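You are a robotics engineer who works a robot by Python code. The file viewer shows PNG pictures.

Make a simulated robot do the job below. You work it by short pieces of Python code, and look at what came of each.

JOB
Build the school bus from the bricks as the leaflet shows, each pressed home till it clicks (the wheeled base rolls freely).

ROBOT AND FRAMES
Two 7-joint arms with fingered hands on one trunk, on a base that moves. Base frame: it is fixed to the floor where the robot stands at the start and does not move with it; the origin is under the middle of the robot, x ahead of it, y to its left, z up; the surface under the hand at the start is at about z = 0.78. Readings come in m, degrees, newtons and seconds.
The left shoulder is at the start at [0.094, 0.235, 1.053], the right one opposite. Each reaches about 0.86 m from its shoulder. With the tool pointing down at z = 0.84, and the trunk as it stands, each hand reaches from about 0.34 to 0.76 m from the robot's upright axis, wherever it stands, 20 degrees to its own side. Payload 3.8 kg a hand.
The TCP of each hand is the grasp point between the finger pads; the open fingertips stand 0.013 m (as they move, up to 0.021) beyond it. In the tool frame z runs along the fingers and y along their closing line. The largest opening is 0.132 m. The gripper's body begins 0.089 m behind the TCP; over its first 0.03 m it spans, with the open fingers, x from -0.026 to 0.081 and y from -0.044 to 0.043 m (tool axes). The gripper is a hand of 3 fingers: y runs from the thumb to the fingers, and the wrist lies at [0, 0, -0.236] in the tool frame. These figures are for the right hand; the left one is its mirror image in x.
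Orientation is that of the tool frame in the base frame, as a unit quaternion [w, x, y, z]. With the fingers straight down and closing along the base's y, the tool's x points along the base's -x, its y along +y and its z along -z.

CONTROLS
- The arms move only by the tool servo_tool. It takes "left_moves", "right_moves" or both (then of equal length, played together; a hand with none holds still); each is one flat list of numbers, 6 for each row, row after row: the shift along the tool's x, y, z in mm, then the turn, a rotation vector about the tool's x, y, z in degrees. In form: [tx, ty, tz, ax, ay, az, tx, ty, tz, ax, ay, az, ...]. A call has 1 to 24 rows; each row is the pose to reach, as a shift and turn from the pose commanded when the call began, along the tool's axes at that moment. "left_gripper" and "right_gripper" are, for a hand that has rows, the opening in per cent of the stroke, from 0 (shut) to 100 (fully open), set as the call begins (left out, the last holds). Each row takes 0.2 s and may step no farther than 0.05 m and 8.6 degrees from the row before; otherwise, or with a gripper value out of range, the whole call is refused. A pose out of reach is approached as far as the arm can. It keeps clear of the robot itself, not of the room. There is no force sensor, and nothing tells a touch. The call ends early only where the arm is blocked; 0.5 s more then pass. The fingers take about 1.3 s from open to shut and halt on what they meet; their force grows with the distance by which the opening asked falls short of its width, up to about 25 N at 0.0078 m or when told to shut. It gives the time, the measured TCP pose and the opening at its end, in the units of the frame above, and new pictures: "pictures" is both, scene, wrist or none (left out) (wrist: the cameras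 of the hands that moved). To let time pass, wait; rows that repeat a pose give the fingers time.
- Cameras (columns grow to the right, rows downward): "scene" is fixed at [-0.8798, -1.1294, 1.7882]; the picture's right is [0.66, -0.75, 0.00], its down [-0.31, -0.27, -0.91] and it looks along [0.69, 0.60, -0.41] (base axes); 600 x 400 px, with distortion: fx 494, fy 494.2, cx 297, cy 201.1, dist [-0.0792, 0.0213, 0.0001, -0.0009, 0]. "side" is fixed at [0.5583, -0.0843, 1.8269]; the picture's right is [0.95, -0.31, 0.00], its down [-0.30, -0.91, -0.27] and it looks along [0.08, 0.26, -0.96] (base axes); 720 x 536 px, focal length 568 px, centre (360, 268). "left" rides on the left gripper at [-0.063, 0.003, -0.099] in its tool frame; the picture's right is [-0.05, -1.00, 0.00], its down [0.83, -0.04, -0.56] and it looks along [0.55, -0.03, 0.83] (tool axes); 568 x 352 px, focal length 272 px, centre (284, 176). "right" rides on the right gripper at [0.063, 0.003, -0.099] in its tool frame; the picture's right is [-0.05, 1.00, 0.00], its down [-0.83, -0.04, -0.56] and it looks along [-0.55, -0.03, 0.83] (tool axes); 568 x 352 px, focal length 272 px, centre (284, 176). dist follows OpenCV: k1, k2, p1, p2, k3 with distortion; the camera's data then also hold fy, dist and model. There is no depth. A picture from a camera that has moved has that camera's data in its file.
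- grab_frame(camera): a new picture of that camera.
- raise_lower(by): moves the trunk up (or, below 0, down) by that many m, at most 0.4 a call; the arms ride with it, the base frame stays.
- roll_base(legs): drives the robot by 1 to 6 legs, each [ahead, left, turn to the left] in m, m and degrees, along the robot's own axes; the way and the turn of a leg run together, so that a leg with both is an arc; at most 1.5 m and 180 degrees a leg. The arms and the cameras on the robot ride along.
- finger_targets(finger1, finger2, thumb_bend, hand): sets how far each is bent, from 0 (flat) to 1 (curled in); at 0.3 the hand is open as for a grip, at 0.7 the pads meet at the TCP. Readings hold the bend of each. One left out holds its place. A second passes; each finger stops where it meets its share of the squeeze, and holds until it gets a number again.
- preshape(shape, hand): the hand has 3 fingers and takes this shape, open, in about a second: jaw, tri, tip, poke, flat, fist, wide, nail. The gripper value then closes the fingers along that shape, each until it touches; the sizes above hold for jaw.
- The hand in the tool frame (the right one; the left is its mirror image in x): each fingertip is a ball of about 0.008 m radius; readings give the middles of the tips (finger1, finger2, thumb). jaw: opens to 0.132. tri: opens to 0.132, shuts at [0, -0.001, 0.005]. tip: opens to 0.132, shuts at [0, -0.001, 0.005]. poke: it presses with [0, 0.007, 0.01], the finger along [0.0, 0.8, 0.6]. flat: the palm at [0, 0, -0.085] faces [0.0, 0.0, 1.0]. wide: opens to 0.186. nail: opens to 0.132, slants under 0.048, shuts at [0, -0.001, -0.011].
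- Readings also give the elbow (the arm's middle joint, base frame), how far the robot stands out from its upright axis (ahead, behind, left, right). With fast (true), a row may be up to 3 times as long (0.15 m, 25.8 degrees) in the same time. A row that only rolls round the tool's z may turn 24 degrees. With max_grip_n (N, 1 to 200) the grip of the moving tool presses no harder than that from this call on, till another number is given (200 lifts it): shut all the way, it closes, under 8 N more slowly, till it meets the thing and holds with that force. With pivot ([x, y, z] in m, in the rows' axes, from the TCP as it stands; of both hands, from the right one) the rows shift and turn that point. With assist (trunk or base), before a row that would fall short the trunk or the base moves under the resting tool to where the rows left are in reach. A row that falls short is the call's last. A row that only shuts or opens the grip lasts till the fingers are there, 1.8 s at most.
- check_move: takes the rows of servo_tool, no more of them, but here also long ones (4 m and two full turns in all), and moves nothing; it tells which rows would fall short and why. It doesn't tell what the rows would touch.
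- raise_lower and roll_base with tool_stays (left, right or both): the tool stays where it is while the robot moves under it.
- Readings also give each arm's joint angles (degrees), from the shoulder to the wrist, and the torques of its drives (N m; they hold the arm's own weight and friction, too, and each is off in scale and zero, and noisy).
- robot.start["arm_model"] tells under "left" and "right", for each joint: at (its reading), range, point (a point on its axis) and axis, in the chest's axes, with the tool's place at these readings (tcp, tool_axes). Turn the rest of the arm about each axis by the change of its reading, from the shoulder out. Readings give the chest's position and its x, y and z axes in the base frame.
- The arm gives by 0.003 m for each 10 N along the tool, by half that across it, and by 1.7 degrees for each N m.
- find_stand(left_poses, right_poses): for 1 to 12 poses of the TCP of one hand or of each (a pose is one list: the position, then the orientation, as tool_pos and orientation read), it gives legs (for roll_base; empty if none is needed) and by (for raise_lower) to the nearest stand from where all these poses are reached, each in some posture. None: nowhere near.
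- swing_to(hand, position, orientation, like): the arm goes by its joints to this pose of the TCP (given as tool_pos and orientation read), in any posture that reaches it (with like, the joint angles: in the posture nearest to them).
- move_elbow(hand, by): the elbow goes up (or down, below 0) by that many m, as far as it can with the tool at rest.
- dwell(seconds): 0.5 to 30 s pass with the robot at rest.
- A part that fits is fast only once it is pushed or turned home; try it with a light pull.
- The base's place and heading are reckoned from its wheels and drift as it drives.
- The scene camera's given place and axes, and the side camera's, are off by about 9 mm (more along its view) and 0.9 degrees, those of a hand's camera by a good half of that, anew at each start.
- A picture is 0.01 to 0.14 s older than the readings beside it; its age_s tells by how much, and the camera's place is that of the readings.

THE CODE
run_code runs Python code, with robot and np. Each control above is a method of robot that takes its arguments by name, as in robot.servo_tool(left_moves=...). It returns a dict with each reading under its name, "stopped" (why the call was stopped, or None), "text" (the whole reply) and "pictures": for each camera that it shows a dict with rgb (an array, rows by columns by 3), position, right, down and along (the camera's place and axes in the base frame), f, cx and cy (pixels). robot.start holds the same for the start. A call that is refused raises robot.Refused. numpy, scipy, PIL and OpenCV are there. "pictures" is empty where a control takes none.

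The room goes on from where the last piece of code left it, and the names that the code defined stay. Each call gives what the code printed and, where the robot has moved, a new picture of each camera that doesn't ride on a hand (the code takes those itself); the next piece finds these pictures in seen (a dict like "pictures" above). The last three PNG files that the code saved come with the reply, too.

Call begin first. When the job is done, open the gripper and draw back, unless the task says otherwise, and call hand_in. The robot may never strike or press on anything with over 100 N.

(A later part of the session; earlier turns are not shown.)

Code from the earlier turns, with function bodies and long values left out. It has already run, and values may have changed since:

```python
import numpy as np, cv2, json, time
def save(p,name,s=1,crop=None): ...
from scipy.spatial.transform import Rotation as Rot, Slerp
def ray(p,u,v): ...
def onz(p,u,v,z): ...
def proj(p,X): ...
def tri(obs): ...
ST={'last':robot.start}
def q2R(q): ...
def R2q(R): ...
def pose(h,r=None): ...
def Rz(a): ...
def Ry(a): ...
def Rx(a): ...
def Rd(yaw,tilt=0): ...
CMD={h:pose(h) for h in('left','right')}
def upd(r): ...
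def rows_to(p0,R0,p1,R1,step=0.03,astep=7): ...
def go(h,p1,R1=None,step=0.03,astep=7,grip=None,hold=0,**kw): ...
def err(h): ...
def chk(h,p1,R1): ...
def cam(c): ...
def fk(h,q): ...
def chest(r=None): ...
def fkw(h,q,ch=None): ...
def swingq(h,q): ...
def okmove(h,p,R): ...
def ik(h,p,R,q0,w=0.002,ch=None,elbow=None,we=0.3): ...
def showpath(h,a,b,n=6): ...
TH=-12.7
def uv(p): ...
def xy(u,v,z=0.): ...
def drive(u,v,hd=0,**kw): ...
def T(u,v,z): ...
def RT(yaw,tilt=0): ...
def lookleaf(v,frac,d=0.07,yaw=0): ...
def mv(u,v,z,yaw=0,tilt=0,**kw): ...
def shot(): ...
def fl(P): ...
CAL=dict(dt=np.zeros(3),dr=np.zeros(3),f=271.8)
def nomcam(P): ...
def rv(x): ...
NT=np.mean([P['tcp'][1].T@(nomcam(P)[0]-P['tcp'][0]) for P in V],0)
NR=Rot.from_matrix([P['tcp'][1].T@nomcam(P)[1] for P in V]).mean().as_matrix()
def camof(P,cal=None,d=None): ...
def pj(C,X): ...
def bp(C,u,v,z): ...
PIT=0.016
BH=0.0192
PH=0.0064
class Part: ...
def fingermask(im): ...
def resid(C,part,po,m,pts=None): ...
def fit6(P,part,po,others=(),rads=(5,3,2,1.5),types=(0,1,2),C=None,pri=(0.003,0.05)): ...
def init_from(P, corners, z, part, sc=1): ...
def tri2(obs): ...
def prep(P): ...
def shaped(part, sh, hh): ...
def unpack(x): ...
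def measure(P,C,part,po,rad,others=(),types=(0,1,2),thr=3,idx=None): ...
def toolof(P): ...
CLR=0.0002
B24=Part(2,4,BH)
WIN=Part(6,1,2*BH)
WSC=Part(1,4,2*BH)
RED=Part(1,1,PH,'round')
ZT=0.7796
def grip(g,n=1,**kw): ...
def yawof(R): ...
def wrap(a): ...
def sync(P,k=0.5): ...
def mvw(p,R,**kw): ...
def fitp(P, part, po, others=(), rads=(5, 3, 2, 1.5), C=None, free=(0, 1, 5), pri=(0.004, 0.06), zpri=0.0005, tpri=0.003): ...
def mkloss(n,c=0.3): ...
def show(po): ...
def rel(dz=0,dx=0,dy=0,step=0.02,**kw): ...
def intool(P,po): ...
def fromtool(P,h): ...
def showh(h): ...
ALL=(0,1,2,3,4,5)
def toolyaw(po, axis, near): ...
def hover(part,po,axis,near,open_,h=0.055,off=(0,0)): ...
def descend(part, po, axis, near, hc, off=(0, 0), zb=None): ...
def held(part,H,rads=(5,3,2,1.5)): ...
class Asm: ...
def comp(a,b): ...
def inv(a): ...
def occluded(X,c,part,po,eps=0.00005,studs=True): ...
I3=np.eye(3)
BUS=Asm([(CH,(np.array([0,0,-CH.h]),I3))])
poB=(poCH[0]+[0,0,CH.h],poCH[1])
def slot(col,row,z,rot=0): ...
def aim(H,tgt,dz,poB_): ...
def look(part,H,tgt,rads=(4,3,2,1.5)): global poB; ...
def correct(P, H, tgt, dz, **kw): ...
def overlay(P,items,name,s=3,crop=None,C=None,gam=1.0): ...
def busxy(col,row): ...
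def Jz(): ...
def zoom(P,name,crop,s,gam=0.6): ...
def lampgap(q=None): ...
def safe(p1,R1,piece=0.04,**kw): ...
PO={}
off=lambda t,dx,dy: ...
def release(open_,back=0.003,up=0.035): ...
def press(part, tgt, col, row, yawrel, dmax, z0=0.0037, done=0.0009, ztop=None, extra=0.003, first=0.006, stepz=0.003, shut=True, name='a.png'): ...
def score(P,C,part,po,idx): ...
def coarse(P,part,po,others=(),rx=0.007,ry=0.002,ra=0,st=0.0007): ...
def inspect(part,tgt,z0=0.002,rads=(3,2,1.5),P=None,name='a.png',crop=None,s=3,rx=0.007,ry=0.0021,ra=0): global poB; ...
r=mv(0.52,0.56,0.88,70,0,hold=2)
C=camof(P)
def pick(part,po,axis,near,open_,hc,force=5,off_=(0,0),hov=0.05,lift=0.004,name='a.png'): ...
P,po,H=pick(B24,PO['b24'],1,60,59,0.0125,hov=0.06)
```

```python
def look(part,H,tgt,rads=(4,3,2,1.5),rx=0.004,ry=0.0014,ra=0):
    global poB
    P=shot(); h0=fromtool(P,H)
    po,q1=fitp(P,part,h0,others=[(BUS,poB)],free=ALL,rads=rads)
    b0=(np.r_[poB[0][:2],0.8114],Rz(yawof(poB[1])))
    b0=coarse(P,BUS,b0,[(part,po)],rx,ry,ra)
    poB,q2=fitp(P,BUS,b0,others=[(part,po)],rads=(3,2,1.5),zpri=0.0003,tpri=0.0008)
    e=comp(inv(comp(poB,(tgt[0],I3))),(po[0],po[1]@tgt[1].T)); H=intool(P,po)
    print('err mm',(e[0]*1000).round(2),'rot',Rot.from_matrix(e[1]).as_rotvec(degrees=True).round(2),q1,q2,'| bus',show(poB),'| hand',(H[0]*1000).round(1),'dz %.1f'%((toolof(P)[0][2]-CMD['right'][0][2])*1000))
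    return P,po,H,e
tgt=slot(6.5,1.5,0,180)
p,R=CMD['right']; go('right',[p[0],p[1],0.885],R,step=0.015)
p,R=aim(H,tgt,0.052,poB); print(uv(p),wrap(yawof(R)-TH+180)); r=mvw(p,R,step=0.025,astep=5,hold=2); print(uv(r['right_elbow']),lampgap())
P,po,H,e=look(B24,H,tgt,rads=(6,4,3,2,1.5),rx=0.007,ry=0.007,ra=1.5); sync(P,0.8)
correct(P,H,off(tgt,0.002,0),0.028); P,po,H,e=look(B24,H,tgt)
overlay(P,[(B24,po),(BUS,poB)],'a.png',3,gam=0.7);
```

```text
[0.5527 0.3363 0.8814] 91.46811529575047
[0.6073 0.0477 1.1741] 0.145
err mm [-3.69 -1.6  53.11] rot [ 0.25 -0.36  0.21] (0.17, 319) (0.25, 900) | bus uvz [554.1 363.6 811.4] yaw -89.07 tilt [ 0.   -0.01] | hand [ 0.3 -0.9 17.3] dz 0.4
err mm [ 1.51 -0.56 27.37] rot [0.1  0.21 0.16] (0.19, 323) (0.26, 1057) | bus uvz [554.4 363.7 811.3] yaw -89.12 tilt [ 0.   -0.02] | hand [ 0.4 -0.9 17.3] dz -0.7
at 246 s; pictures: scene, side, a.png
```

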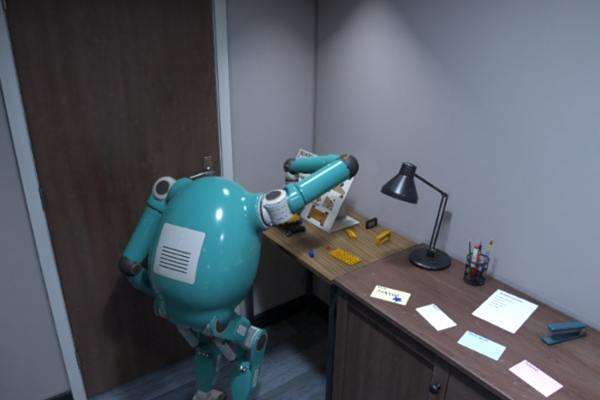

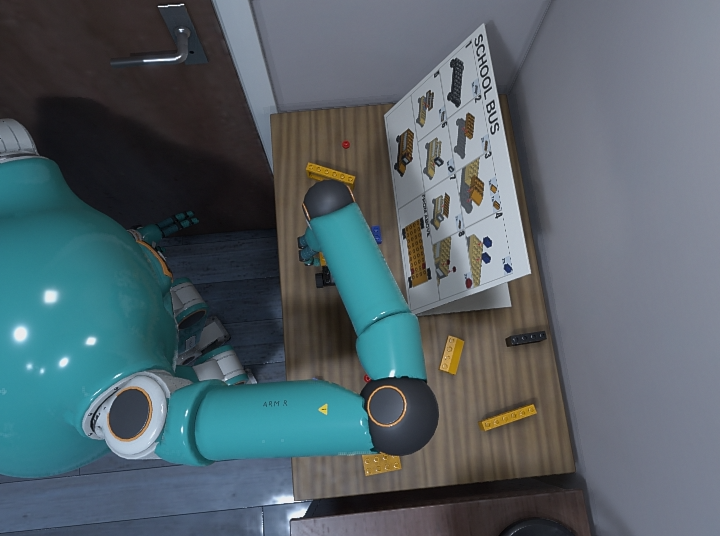

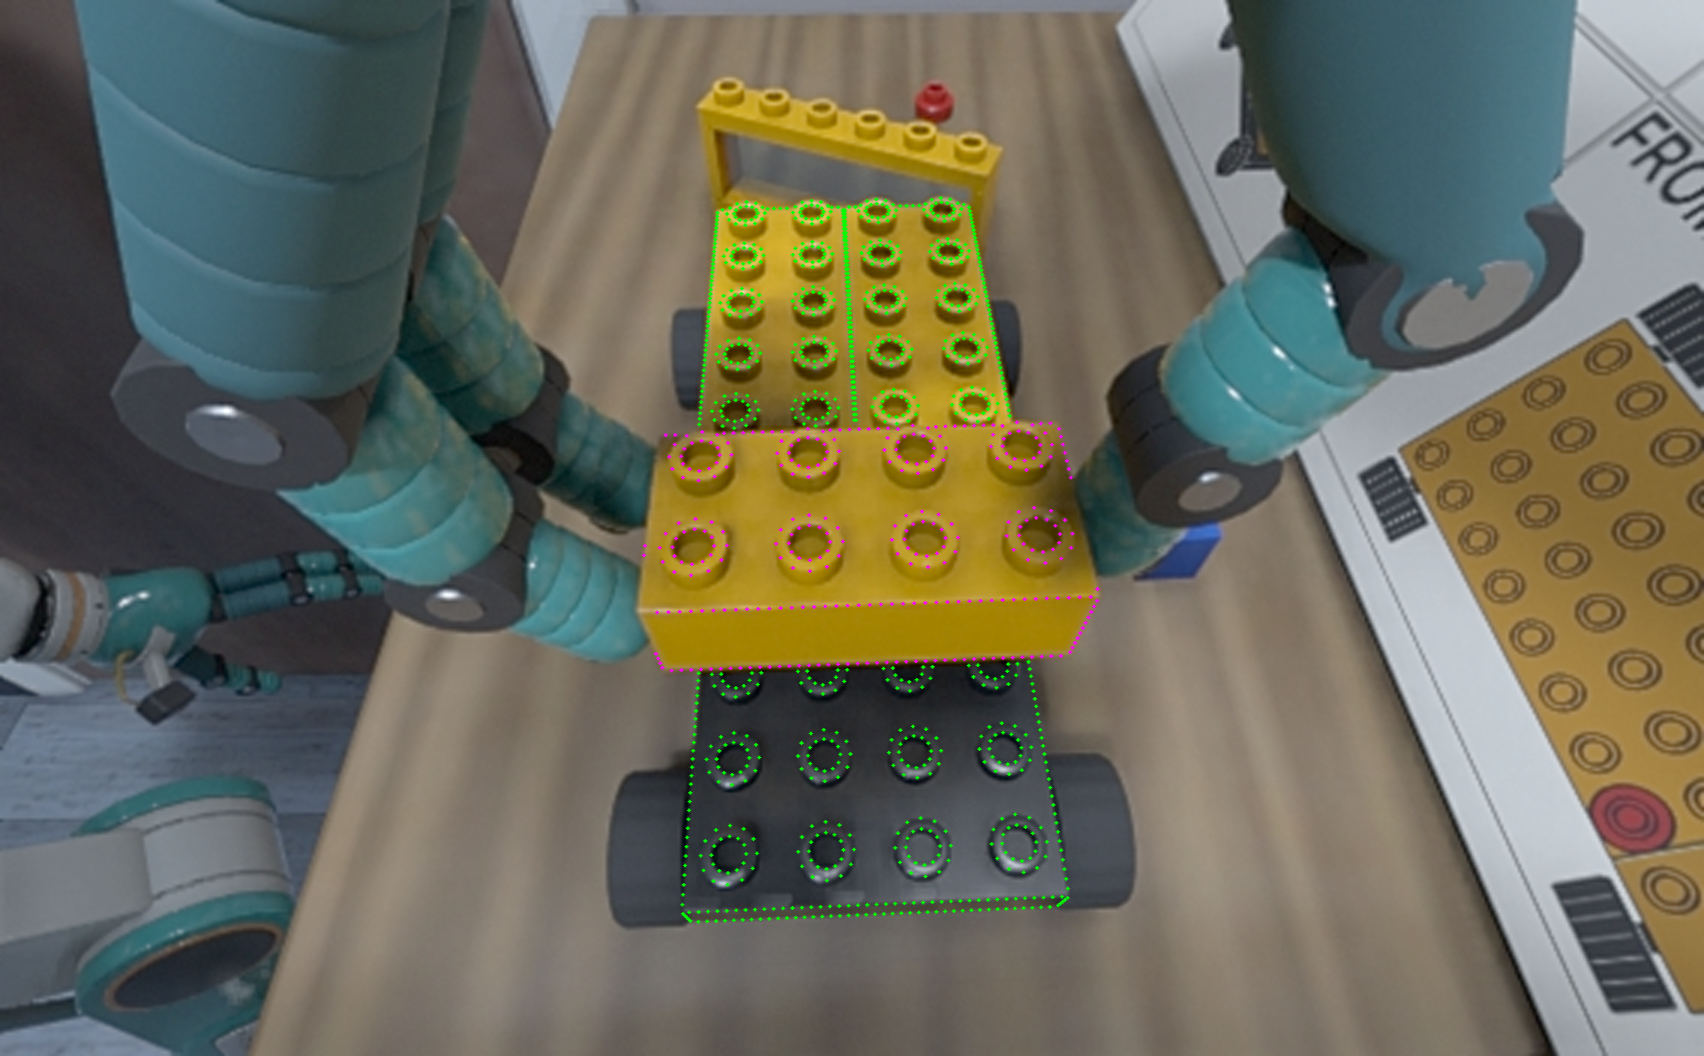

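```python
def setdown(part,H,tgt,path,tol=0.0008,push=(0.002,0.002,0.002),name='a.png'):
    global P
    for dz,dx,dy in path:
        correct(P,H,off(tgt,dx,dy),dz); P,po,H,e=look(part,H,tgt)
    for k in range(3):
        if np.linalg.norm(e[0][:2]-[dx,dy])<tol: break
        correct(P,H,off(tgt,dx,dy),dz); P,po,H,e=look(part,H,tgt)
    else:
        if np.linalg.norm(e[0][:2]-[dx,dy])>1.5*tol: print('NOT ALIGNED'); push=()
    for d in push:
        rel(-d,hold=1); P,po,H,e=look(part,H,tgt)
    overlay(P,[(part,po),(BUS,poB)],name,3,gam=0.7); return P,po,H,e
P,po,H,e=setdown(B24,H,tgt,[(0.016,0.0017,0),(0.009,0.001,0),(0.006,0.0003,0)])
```

```text
err mm [ 2.    0.11 15.9 ] rot [0.05 0.11 0.14] (0.19, 320) (0.26, 1061) | bus uvz [553.9 363.7 810.9] yaw -89.15 tilt [ 0.   -0.01] | hand [ 0.4 -0.9 17.3] dz -1.1
err mm [1.36 0.57 9.  ] rot [-0.23 -0.29 -0.42] (0.18, 322) (0.25, 1131) | bus uvz [553.9 364.1 811.5] yaw -89.09 tilt [ 0.01 -0.01] | hand [ 0.4 -0.9 17.3] dz -0.6
err mm [ 0.6  -0.28  6.89] rot [0.13 0.11 0.09] (0.18, 322) (0.25, 1129) | bus uvz [553.8 364.9 811.9] yaw -89.09 tilt [ 0.01 -0.03] | hand [ 0.4 -0.9 17.3] dz 0.7
err mm [0.1  0.12 4.29] rot [0.15 0.09 0.06] (0.18, 322) (0.25, 1139) | bus uvz [554.4 363.7 811.7] yaw -89.14 tilt [ 0.01 -0.01] | hand [ 0.3 -0.9 17.3] dz -0.1
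err mm [-0.16 -0.09  3.47] rot [0.   0.11 0.14] (0.2, 324) (0.25, 1132) | bus uvz [554.5 363.2 811. ] yaw -88.98 tilt [ 0.01 -0.  ] | hand [ 0.3 -0.9 17. ] dz 0.1
err mm [-0.12 -0.12  3.46] rot [-0.11  0.14  0.15] (0.19, 317) (0.25, 1134) | bus uvz [554.5 363.5 811. ] yaw -88.98 tilt [0. 0.] | hand [ 0.4 -0.9 16.6] dz 1.7
at 250 s; pictures: scene, side, a.png
```

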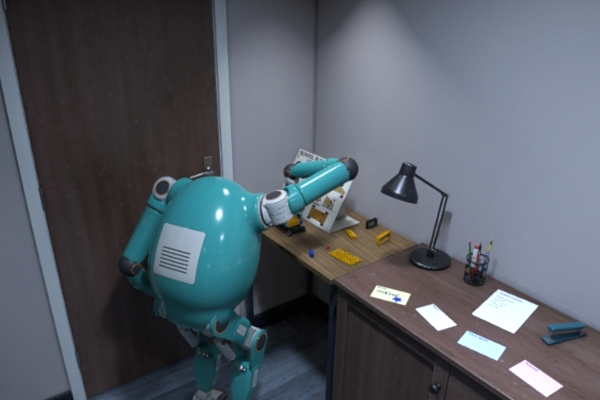

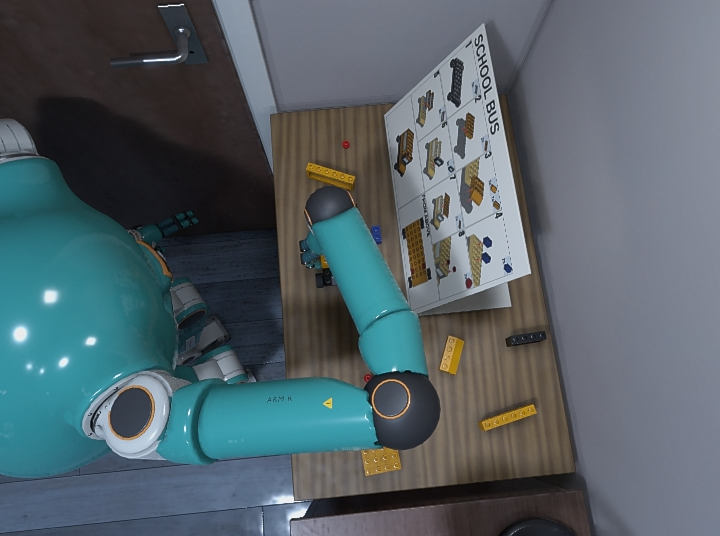

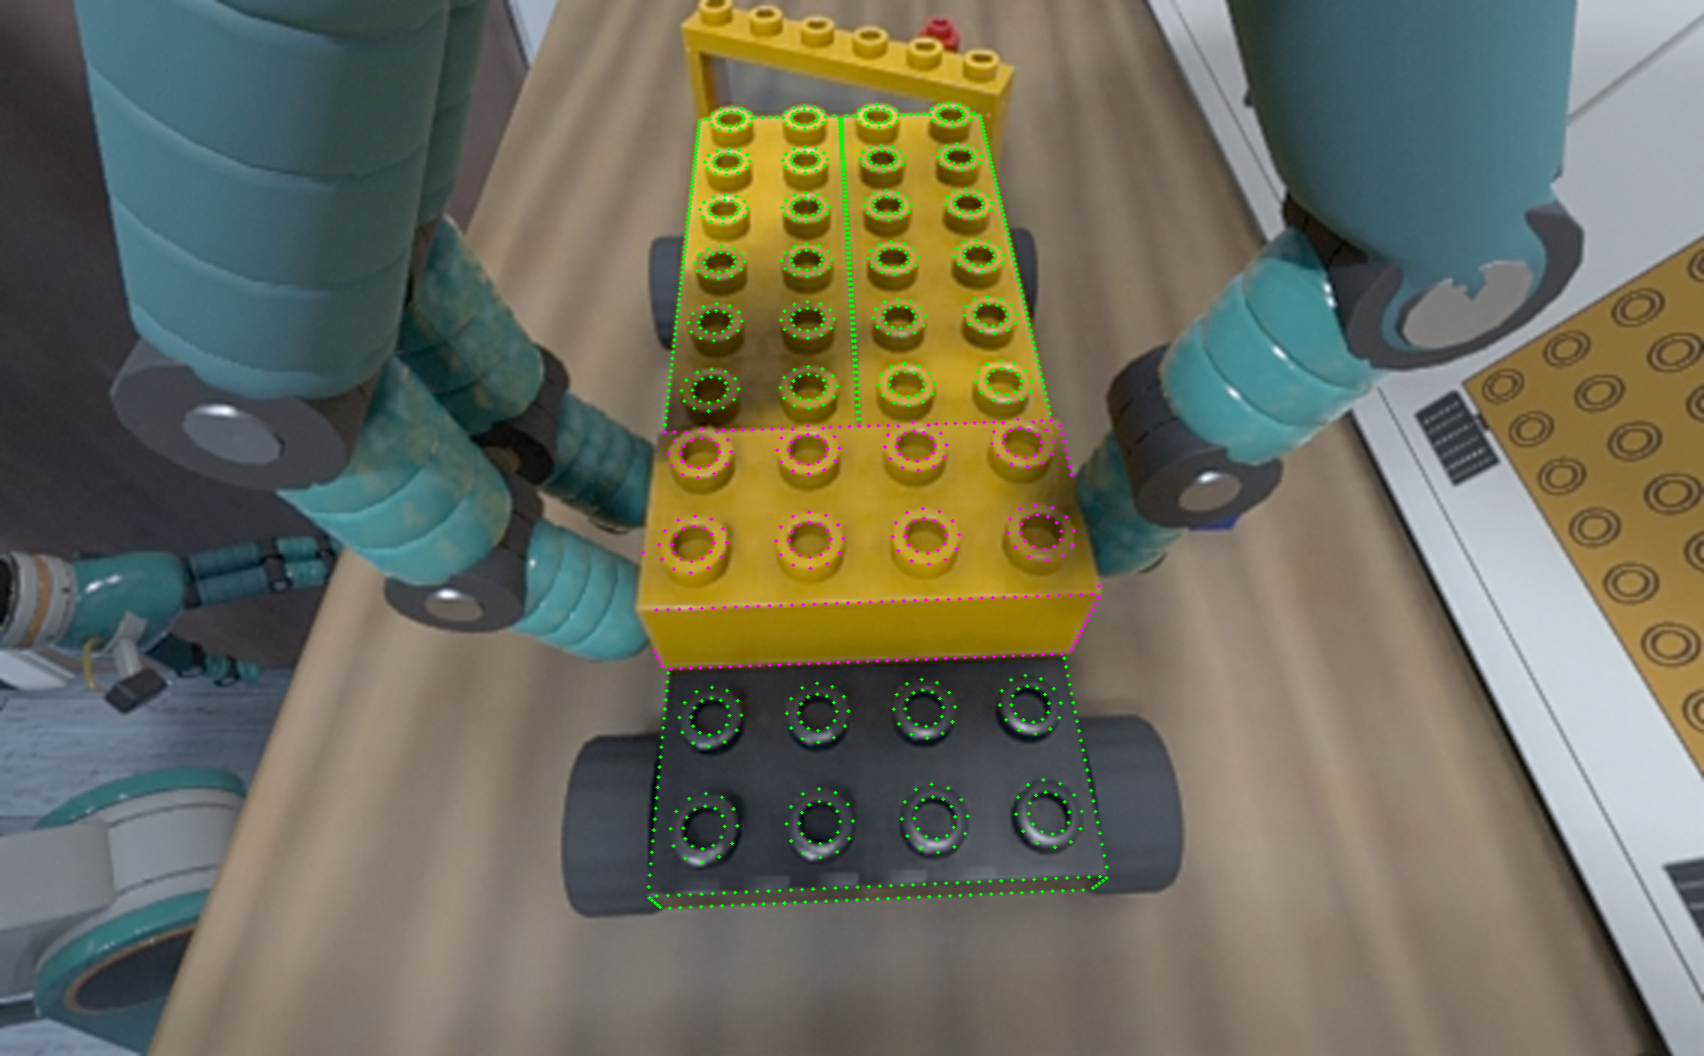

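```python
rel(-0.0015,hold=1)
release(59)
P,po,e=press(B24,tgt,6.5,1.5,90,0.017,z0=0.0035)
```

```text
seat mm [ 0.43 -0.05  3.1 ] rot [-0.04 -0.56 -0.11] (0.22, 166) (0.23, 1108) | bus uvz [554.7 363.2 811.6] yaw -89.00 tilt [ 0.01 -0.05] dz 0.1
seat mm [ 0.18 -1.74  8.09] rot [ 0.56  3.09 -0.34] (0.32, 130) (0.23, 1104) | bus uvz [554.5 369.8 810.9] yaw -89.05 tilt [-0.01 -0.07] dz 5.5
seat mm [-0.28 -2.08  9.72] rot [ 0.95  5.21 -0.34] (0.24, 119) (0.24, 1087) | bus uvz [553.9 371.3 811.6] yaw -89.02 tilt [ 0.03 -0.06] dz 8.6
seat mm [-0.54 -2.1   9.55] rot [ 0.75  5.81 -0.05] (0.2, 117) (0.23, 1104) | bus uvz [554.  372.1 811.6] yaw -89.03 tilt [ 0.03 -0.06] dz 11.1
seat mm [-0.11 -0.63  2.63] rot [0.59 0.43 0.13] (0.19, 160) (0.23, 1083) | bus uvz [553.7 371.  811.5] yaw -88.97 tilt [ 0.02 -0.06] dz 11.8
seat mm [0.39 0.33 0.43] rot [ 0.94 -0.52  0.06] (0.18, 134) (0.23, 1090) | bus uvz [554.  371.7 812.1] yaw -89.01 tilt [ 0.03 -0.06] dz 15.4
seat mm [0.37 0.3  0.31] rot [ 0.82 -0.43  0.01] (0.19, 136) (0.23, 1084) | bus uvz [554.  371.8 812.1] yaw -89.02 tilt [ 0.02 -0.06] dz 16.9
seat mm [0.44 0.27 0.33] rot [ 0.69 -0.68 -0.05] (0.18, 183) (0.22, 1197) | bus uvz [554.2 365.7 811.3] yaw -88.97 tilt [ 0.02 -0.04] dz 0.2
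at 271 s; pictures: scene, side, a.png
```

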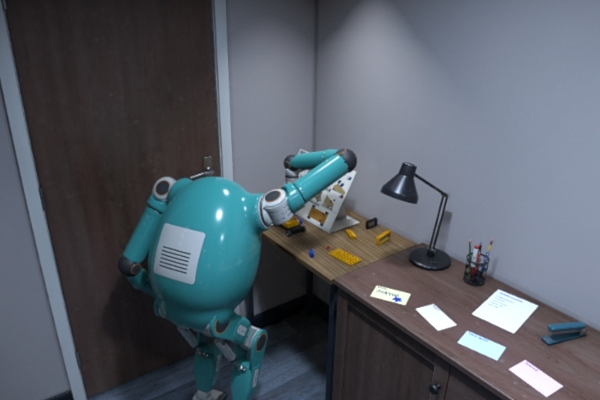

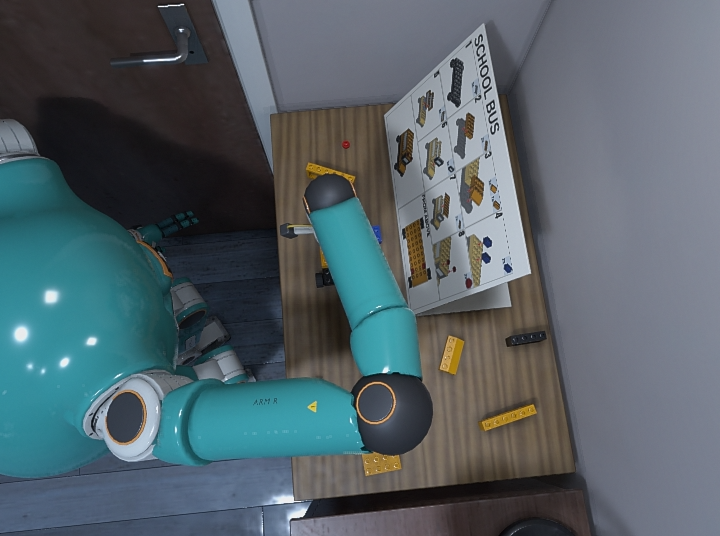

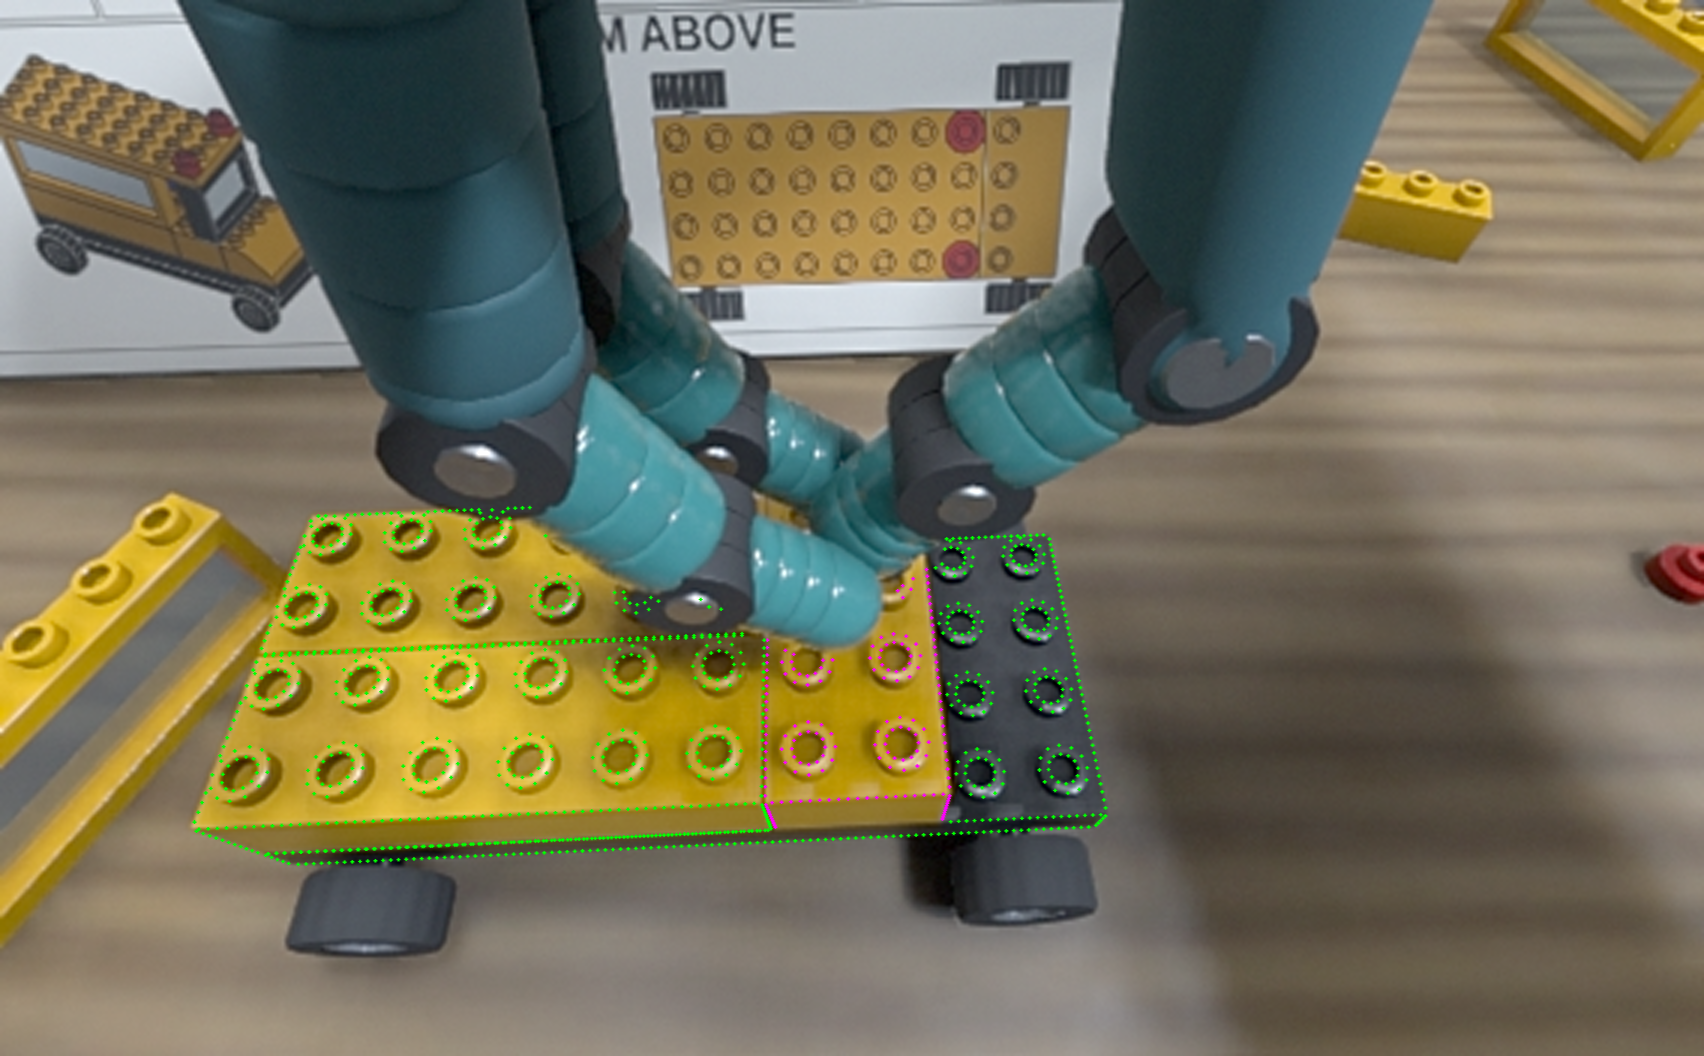

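```python
rel(0.02); grip(100,1); b=uv(poB[0])
mv(b[0]-0.02,b[1]-0.005,0.88,0,10)
r=mv(b[0]-0.015,b[1]-0.005,0.86,0,38,hold=2); print(uv(r['right_elbow']),lampgap())
P,po,e=inspect(B24,tgt,0.0002,name=None)
zoom(P,'a.png',(70,170,500,352),4)
```

```text
[0.5604 0.1855 1.2281] 0.267
seat mm [ 0.42  0.33 -0.09] rot [0.06 0.03 0.09] (0.27, 294) (0.3, 1079) | bus uvz [554.  364.8 811.3] yaw -89.06 tilt [ 0.05 -0.02] dz 0.1
at 275 s; pictures: scene, side, a.png
```

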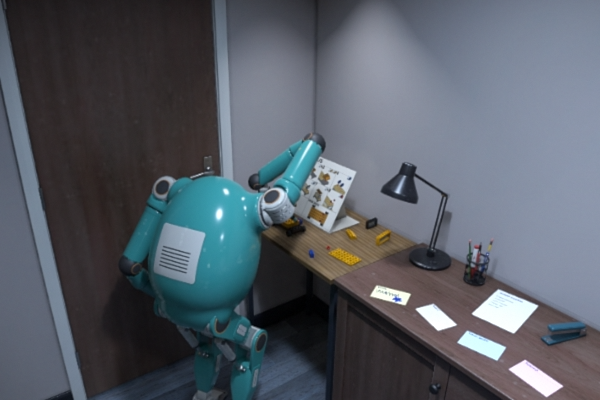

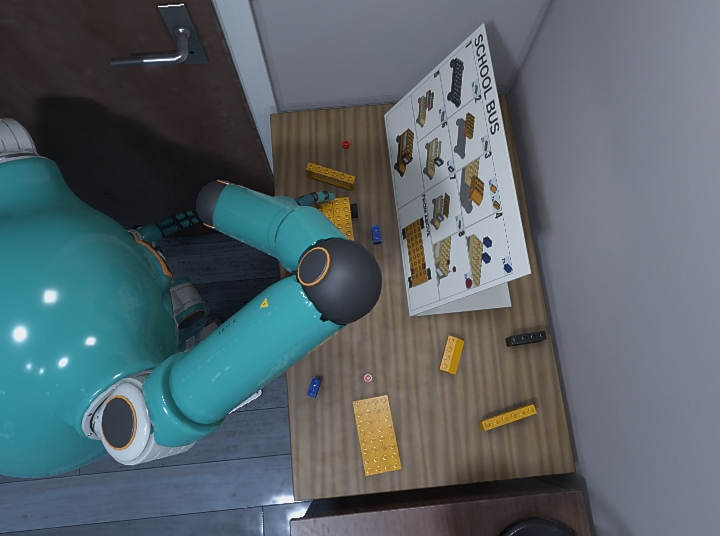

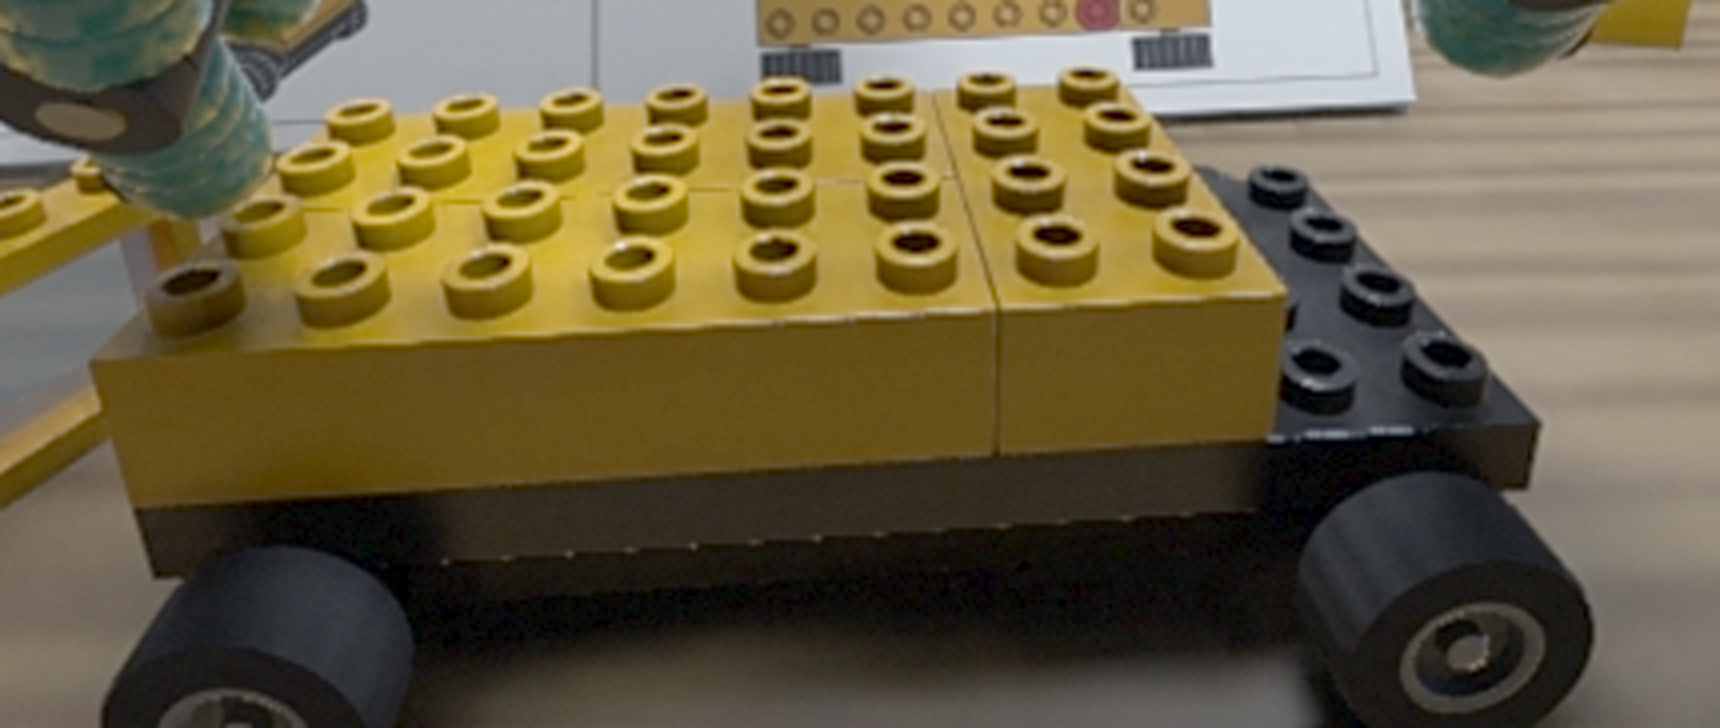

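```python
BUS.add(B24,tgt)
mv(0.52,0.40,0.93,20,0)
r=drive(0.1135,0.236,3)
print(uv(r['right_tool_pos']),uv(r['right_elbow']),lampgap())
safe(T(0.66,0.14,0.89),RT(-10,0))
P=shot(); sync(P,0.8); save(fl(P),'a.png',3)
```

```text
base [0.1602, 0.2032, -8.5] [0.1116 0.2334 0.    ] [0.48, 0.28, 0.369, 0.393]
[0.5515 0.2226 0.9303] [ 0.4957 -0.0671  1.2159] 0.081
elbow up [ 0.4813 -0.0665  1.2423] 0.105
at [0.6617 0.141  0.8903] elbow [ 0.4918 -0.0907  1.208 ] gap 0.064 [143.3, 57.7, -111.9, 94.1, 117.6, -71.6, -20.9]
at 283 s; pictures: scene, side, a.png
```

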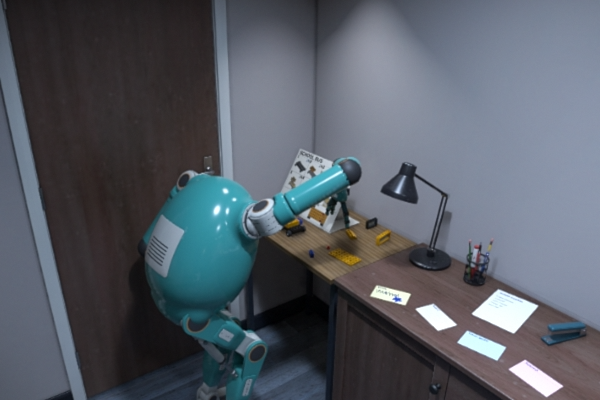

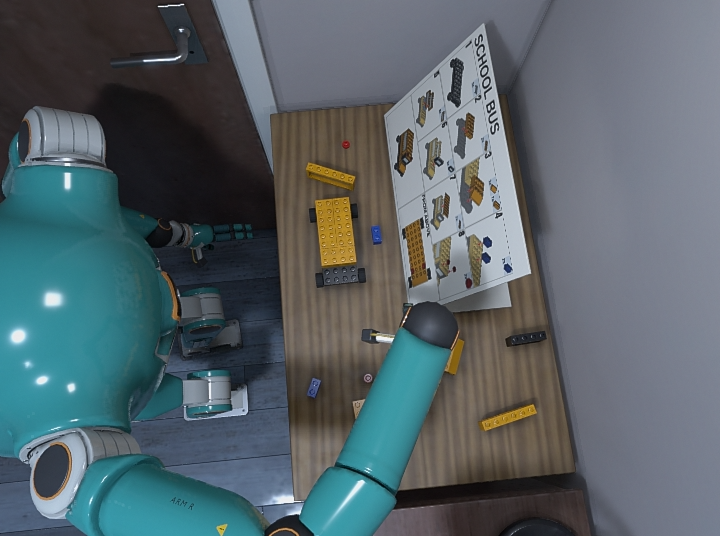

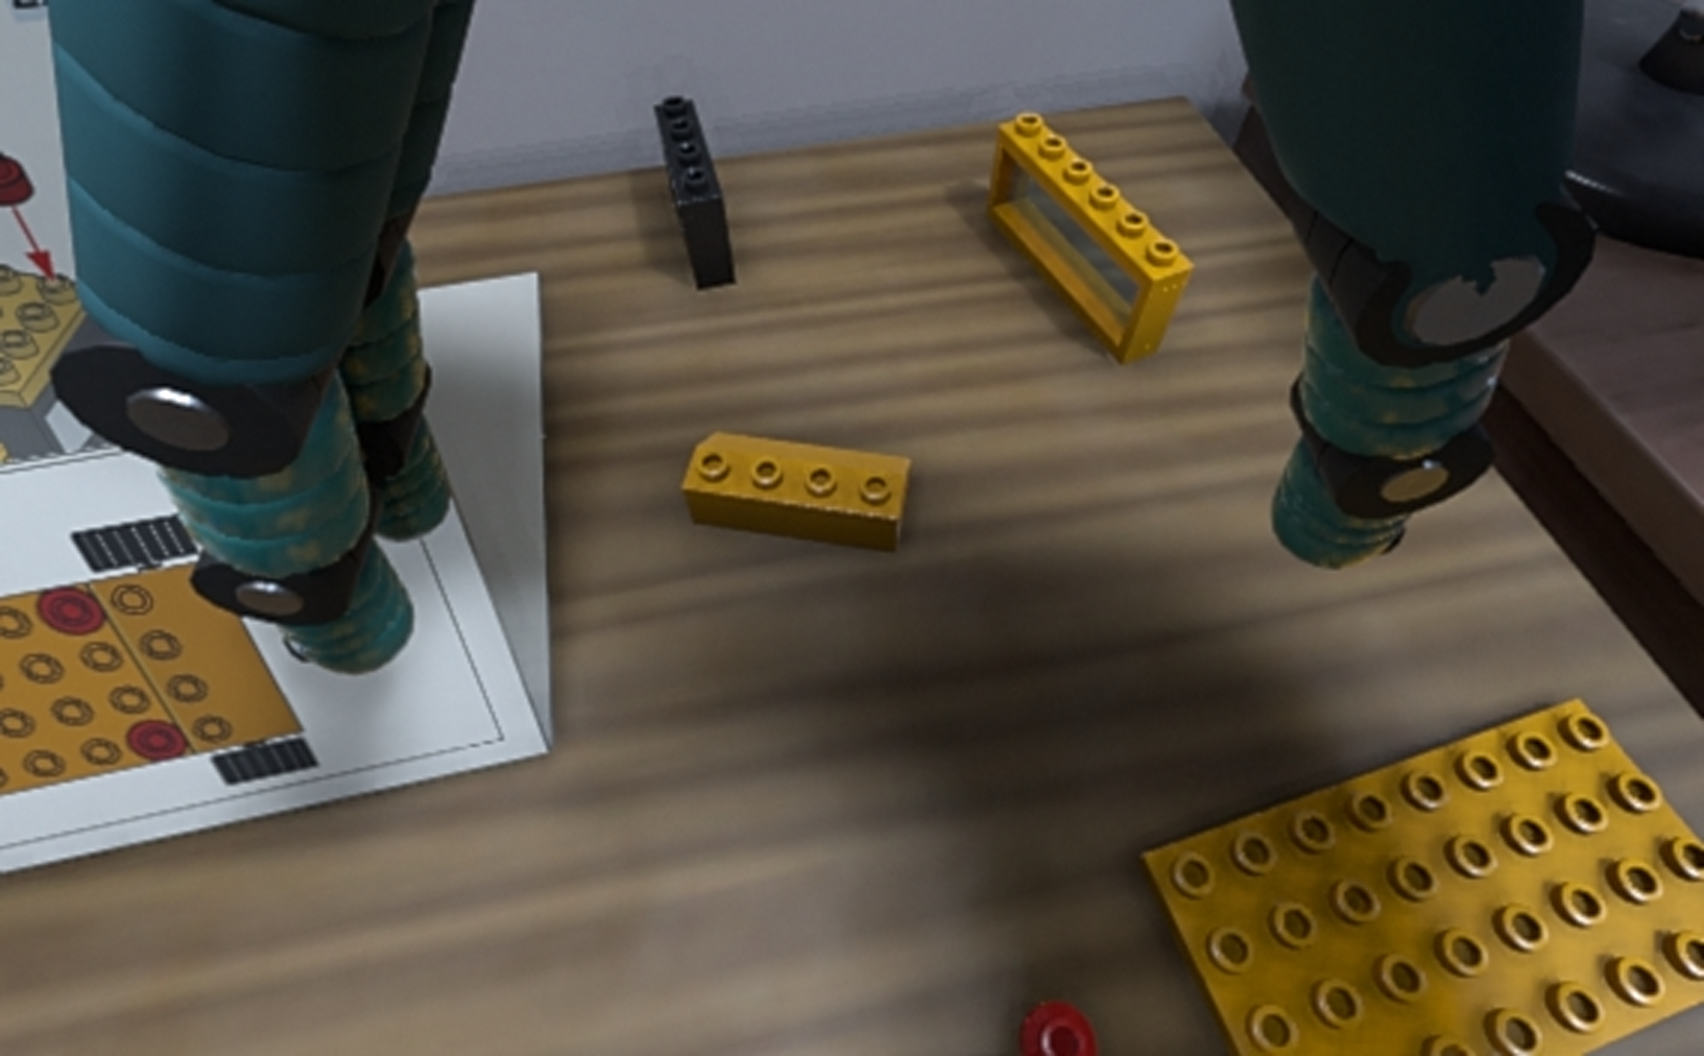

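```python
C=camof(P); print('leaflet corner',uv(bp(C,549/3,752/3,ZT)),'foot back',uv(bp(C,538/3,272/3,ZT)))
def ontoolx(u,v,x):
    c=NT+CAL['dt']; d=NR@rv(CAL['dr'])@np.array([(u-283.5)/271.8,(v-175.5)/271.8,1]); return (c+d*(x-c[0])/d[0])*1000
print('knuckle at 60mm grip',ontoolx(233/3,428/3,0.024),ontoolx(112/3,400/3,0.024),ontoolx(455/3,605/3,0.021),'thumb',ontoolx(1465/3,312/3,0.012),ontoolx(1583/3,250/3,0.012))
print('open',ontoolx(180/3,420/3,0.024),ontoolx(52/3,370/3,0.024))
import types
def mkslope(lip):
    src=Part.build
    p=Part.__new__(Part); p.nx,p.ny,p.h,p.kind=2,4,BH,'slope'; p.build()
    a=PIT-CLR; m=(p.typ==0)&(p.pts[:,0]>1e-6)&(p.pts[:,2]>1e-6)
    top=np.where(m)[0]; zt=BH+(0.0035-BH)*p.pts[top,0]/a; p.pts[top,2]*=(BH+(lip-BH)*p.pts[top,0]/a)/zt
    sl=np.abs(p.tan[:,0]*p.tan[:,2])>0.1; t=np.array([a,0,lip-BH]); p.tan[sl]=t/np.linalg.norm(t)
    n=np.array([BH-lip,0,a]);n/=np.linalg.norm(n); p.planes[2]=[*n,n[2]*BH]; return p
SLO=mkslope(0.0064)
po=coarse(P,SLO,PO['slope'],rx=0.006,ry=0.006,ra=1.5); PO['slope'],q=fitp(P,SLO,po); print(show(PO['slope']),q)
for k,part in(('win2',WIN),('wsc',WSC)):
    PO[k],q=fitp(P,part,coarse(P,part,PO[k],rx=0.006,ry=0.006)); print(k,show(PO[k]),q)
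overlay(P,[(SLO,PO['slope'])],'a.png',10,(215,130,320,195),gam=0.7);
```

```text
leaflet corner [0.6779 0.2207 0.7796] foot back [0.8719 0.2217 0.7796]
knuckle at 60mm grip [ 24.      51.0682 -51.5225] [ 24.      57.8417 -55.1871] [ 21.      48.8253 -15.372 ] thumb [ 12.     -56.9123 -48.0321] [ 12.     -63.0938 -54.8183]
open [ 24.      54.4524 -52.6844] [ 24.      59.6476 -58.4972]
uvz [744.5 140.6 779.7] yaw -22.48 tilt [-0.42  0.05] (0.21, 325)
win2 uvz [825.4  22.1 778.4] yaw 12.75 tilt [-0.24  0.5 ] (0.25, 392)
wsc uvz [881.6 156.9 778.4] yaw -86.99 tilt [-0.03 -0.01] (0.28, 301)
at 283 s; pictures: a.png
```

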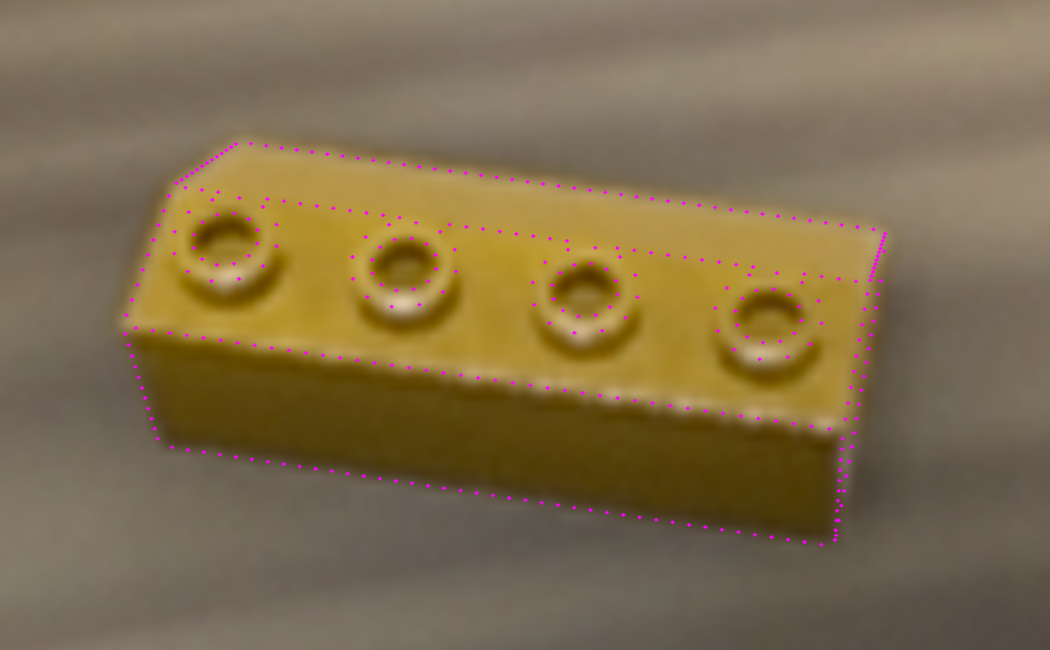

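```python
po=PO['slope']; y=toolyaw(po,1,-22)
safe(T(0.72,0.115,0.86),Rd(y),grip=58,piece=0.035)
safe(T(0.7445,0.128,0.828),Rd(y),piece=0.03)
r=upd(robot.move_elbow(hand='right',by=0.03)); print(lampgap())
P,po,H=pick(SLO,po,1,-22,58,0.0093,force=4,off_=(-0.0008,0),hov=0.042)
print(ST['last']['right_fingertips'],lampgap())
```

```text
elbow up [ 0.4766 -0.06    1.2489] 0.113
at [0.7185 0.1141 0.8601] elbow [ 0.5031 -0.064   1.2017] gap 0.075 [142.9, 52.1, -123.7, 80.5, 125.5, -65.9, -22.6]
at [0.7444 0.1256 0.8283] elbow [ 0.5241 -0.0401  1.1685] gap 0.077 [137.0, 47.0, -121.9, 71.8, 125.4, -65.6, -25.1]
0.115
hover uvz [743.8 140.  779.6] yaw -22.35 tilt [-0.61  0.02] (0.22, 315) lamp 0.116
down in tool [-0.08  0.47 15.23] up [ 0.91 -0.1 ] xaxis [-0.9999  0.0048 -0.0159] (0.21, 319)
t 292.0 w 0.0604 in tool [ 0.08 -0.65 14.52] up [0.04 0.22] xaxis [-1.      0.0009 -0.0007] (0.2, 276)
t 292.9 w 0.0597 in tool [-0.03 -0.32 14.93] up [ 0.91 -0.  ] xaxis [-0.9999  0.0039 -0.0158] (0.22, 284)
[[0.0117, 0.0375, 0.0056], [-0.0113, 0.0375, 0.0057], [0.0, -0.04, 0.0042]] 0.097
at 293 s; pictures: scene, side, a.png
```

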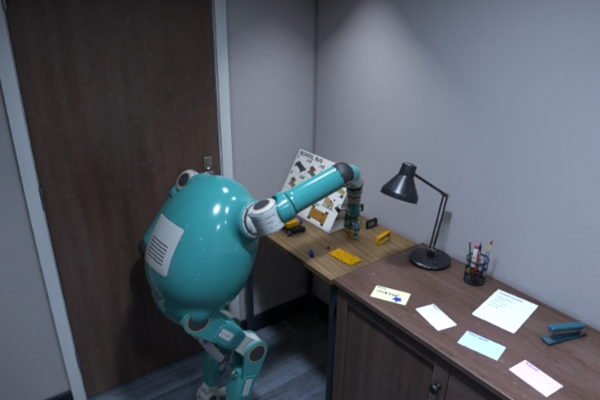

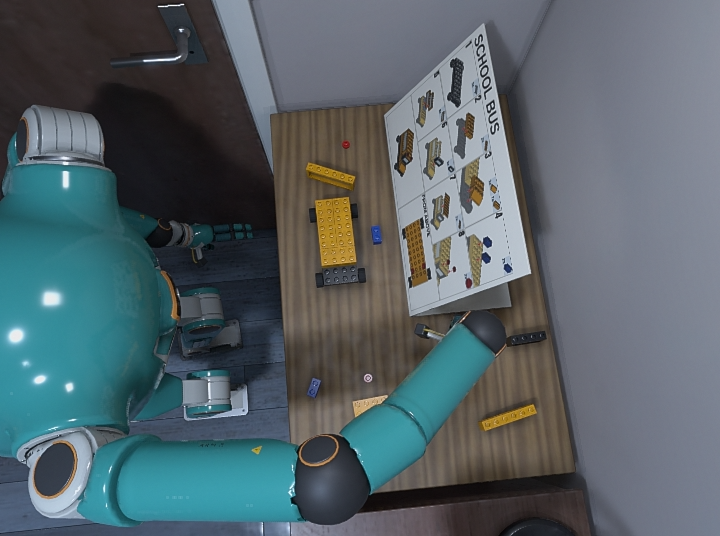

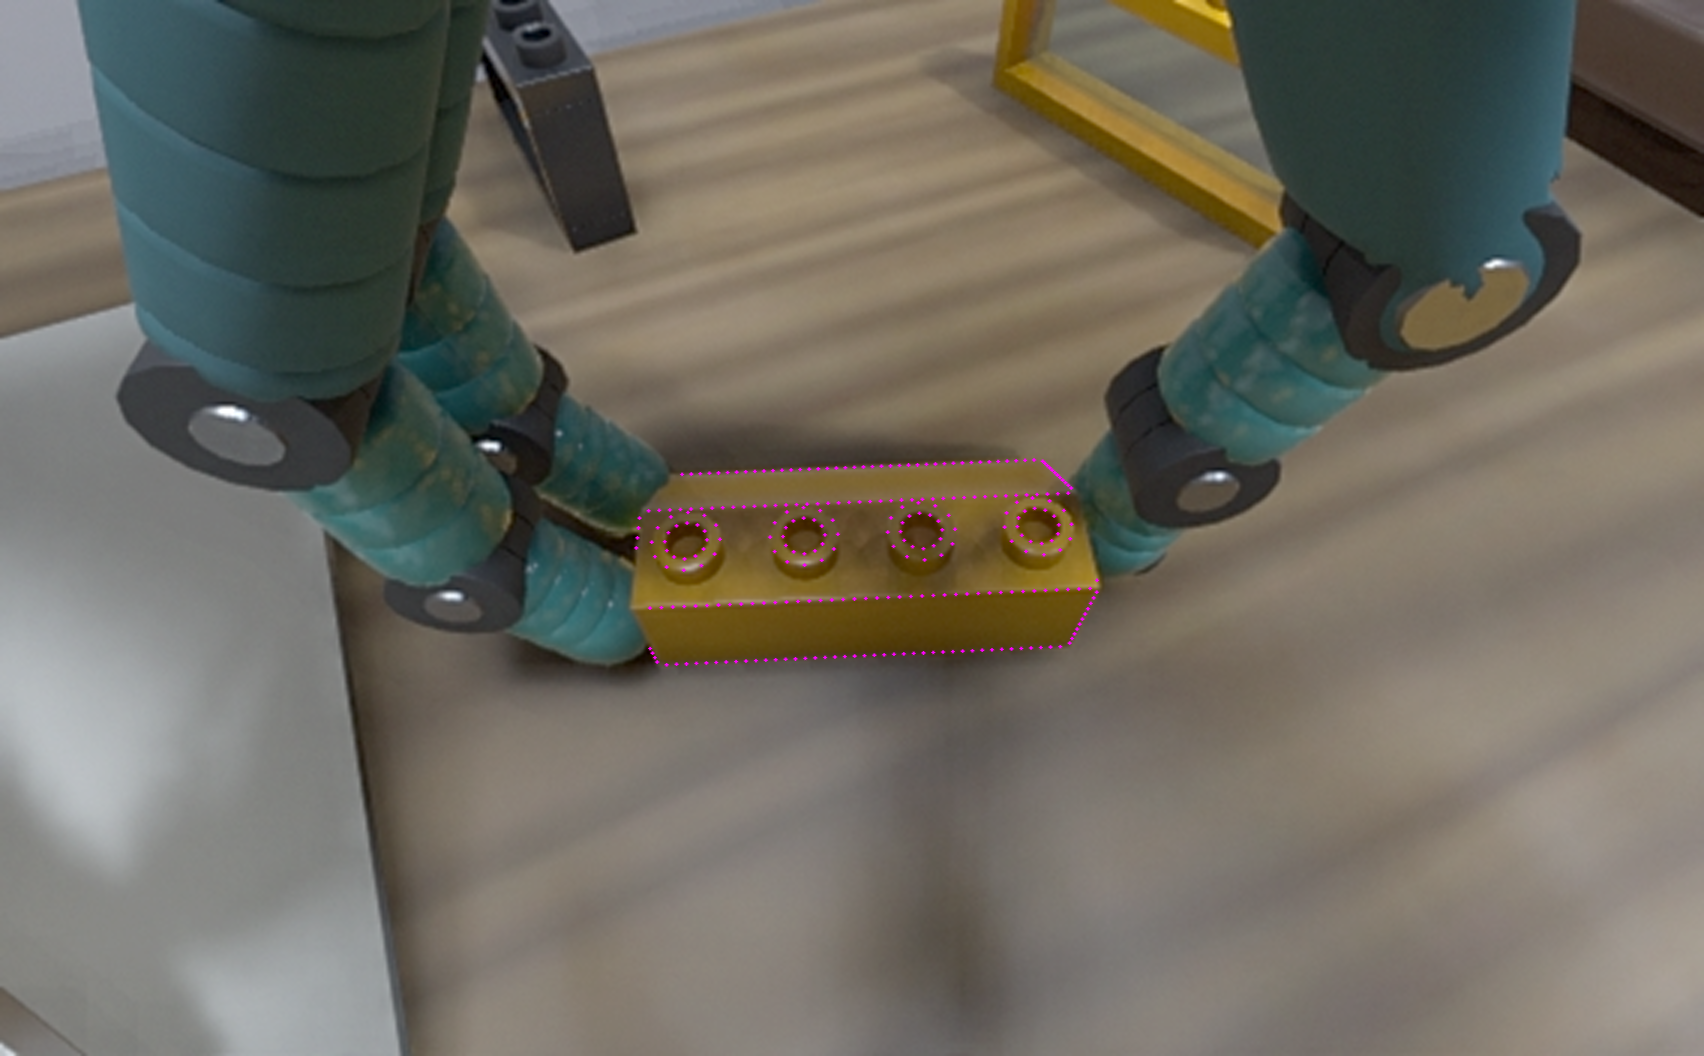

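```python
p,R=CMD['right']; go('right',p+T(-0.005,-0.01,0.025),R,step=0.012)
safe(T(0.64,0.13,0.87),R,piece=0.05)
tgt=slot(8.5,1.5,0,0)
p,R=aim(H,tgt,0.045,poB); print(uv(p),wrap(yawof(R)-TH+180))
safe(T(0.57,0.2,0.875),R,piece=0.05,astep=6)
r=mvw(p,R,step=0.025,astep=5,hold=2); print(uv(r['right_elbow']),lampgap())
P,po,H,e=look(SLO,H,tgt,rads=(6,4,3,2,1.5),rx=0.007,ry=0.007,ra=1.5); sync(P,0.8)
correct(P,H,off(tgt,0.002,0.0005),0.028); P,po,H,e=look(SLO,H,tgt)
overlay(P,[(SLO,po),(BUS,poB)],'a.png',3,gam=0.7);
```

```text
at [0.6421 0.1293 0.8718] elbow [ 0.4806 -0.0959  1.219 ] gap 0.073 [147.8, 59.1, -119.8, 100.9, 118.6, -64.9, -6.9]
[0.5554 0.3006 0.8712] -89.28380370431086
at [0.571  0.2008 0.8764] elbow [ 0.4824 -0.0574  1.2426] gap 0.107 [151.2, 52.5, -116.2, 110.6, 118.4, -60.9, 76.0]
[0.4989 0.0317 1.2336] 0.17
err mm [ 2.    0.9  45.69] rot [-0.68 -0.06 -0.62] (0.22, 285) (0.37, 525) | bus uvz [553.6 368.2 811. ] yaw -88.58 tilt [-0.   -0.01] | hand [-0.3 -0.7 15.2] dz 0.7
err mm [ 2.35  0.95 28.  ] rot [-0.1   0.02  0.13] (0.24, 279) (0.36, 494) | bus uvz [553.4 367.8 811.8] yaw -88.71 tilt [0. 0.] | hand [ 0.2 -0.5 14.6] dz 0.3
at 302 s; pictures: scene, side, a.png
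```

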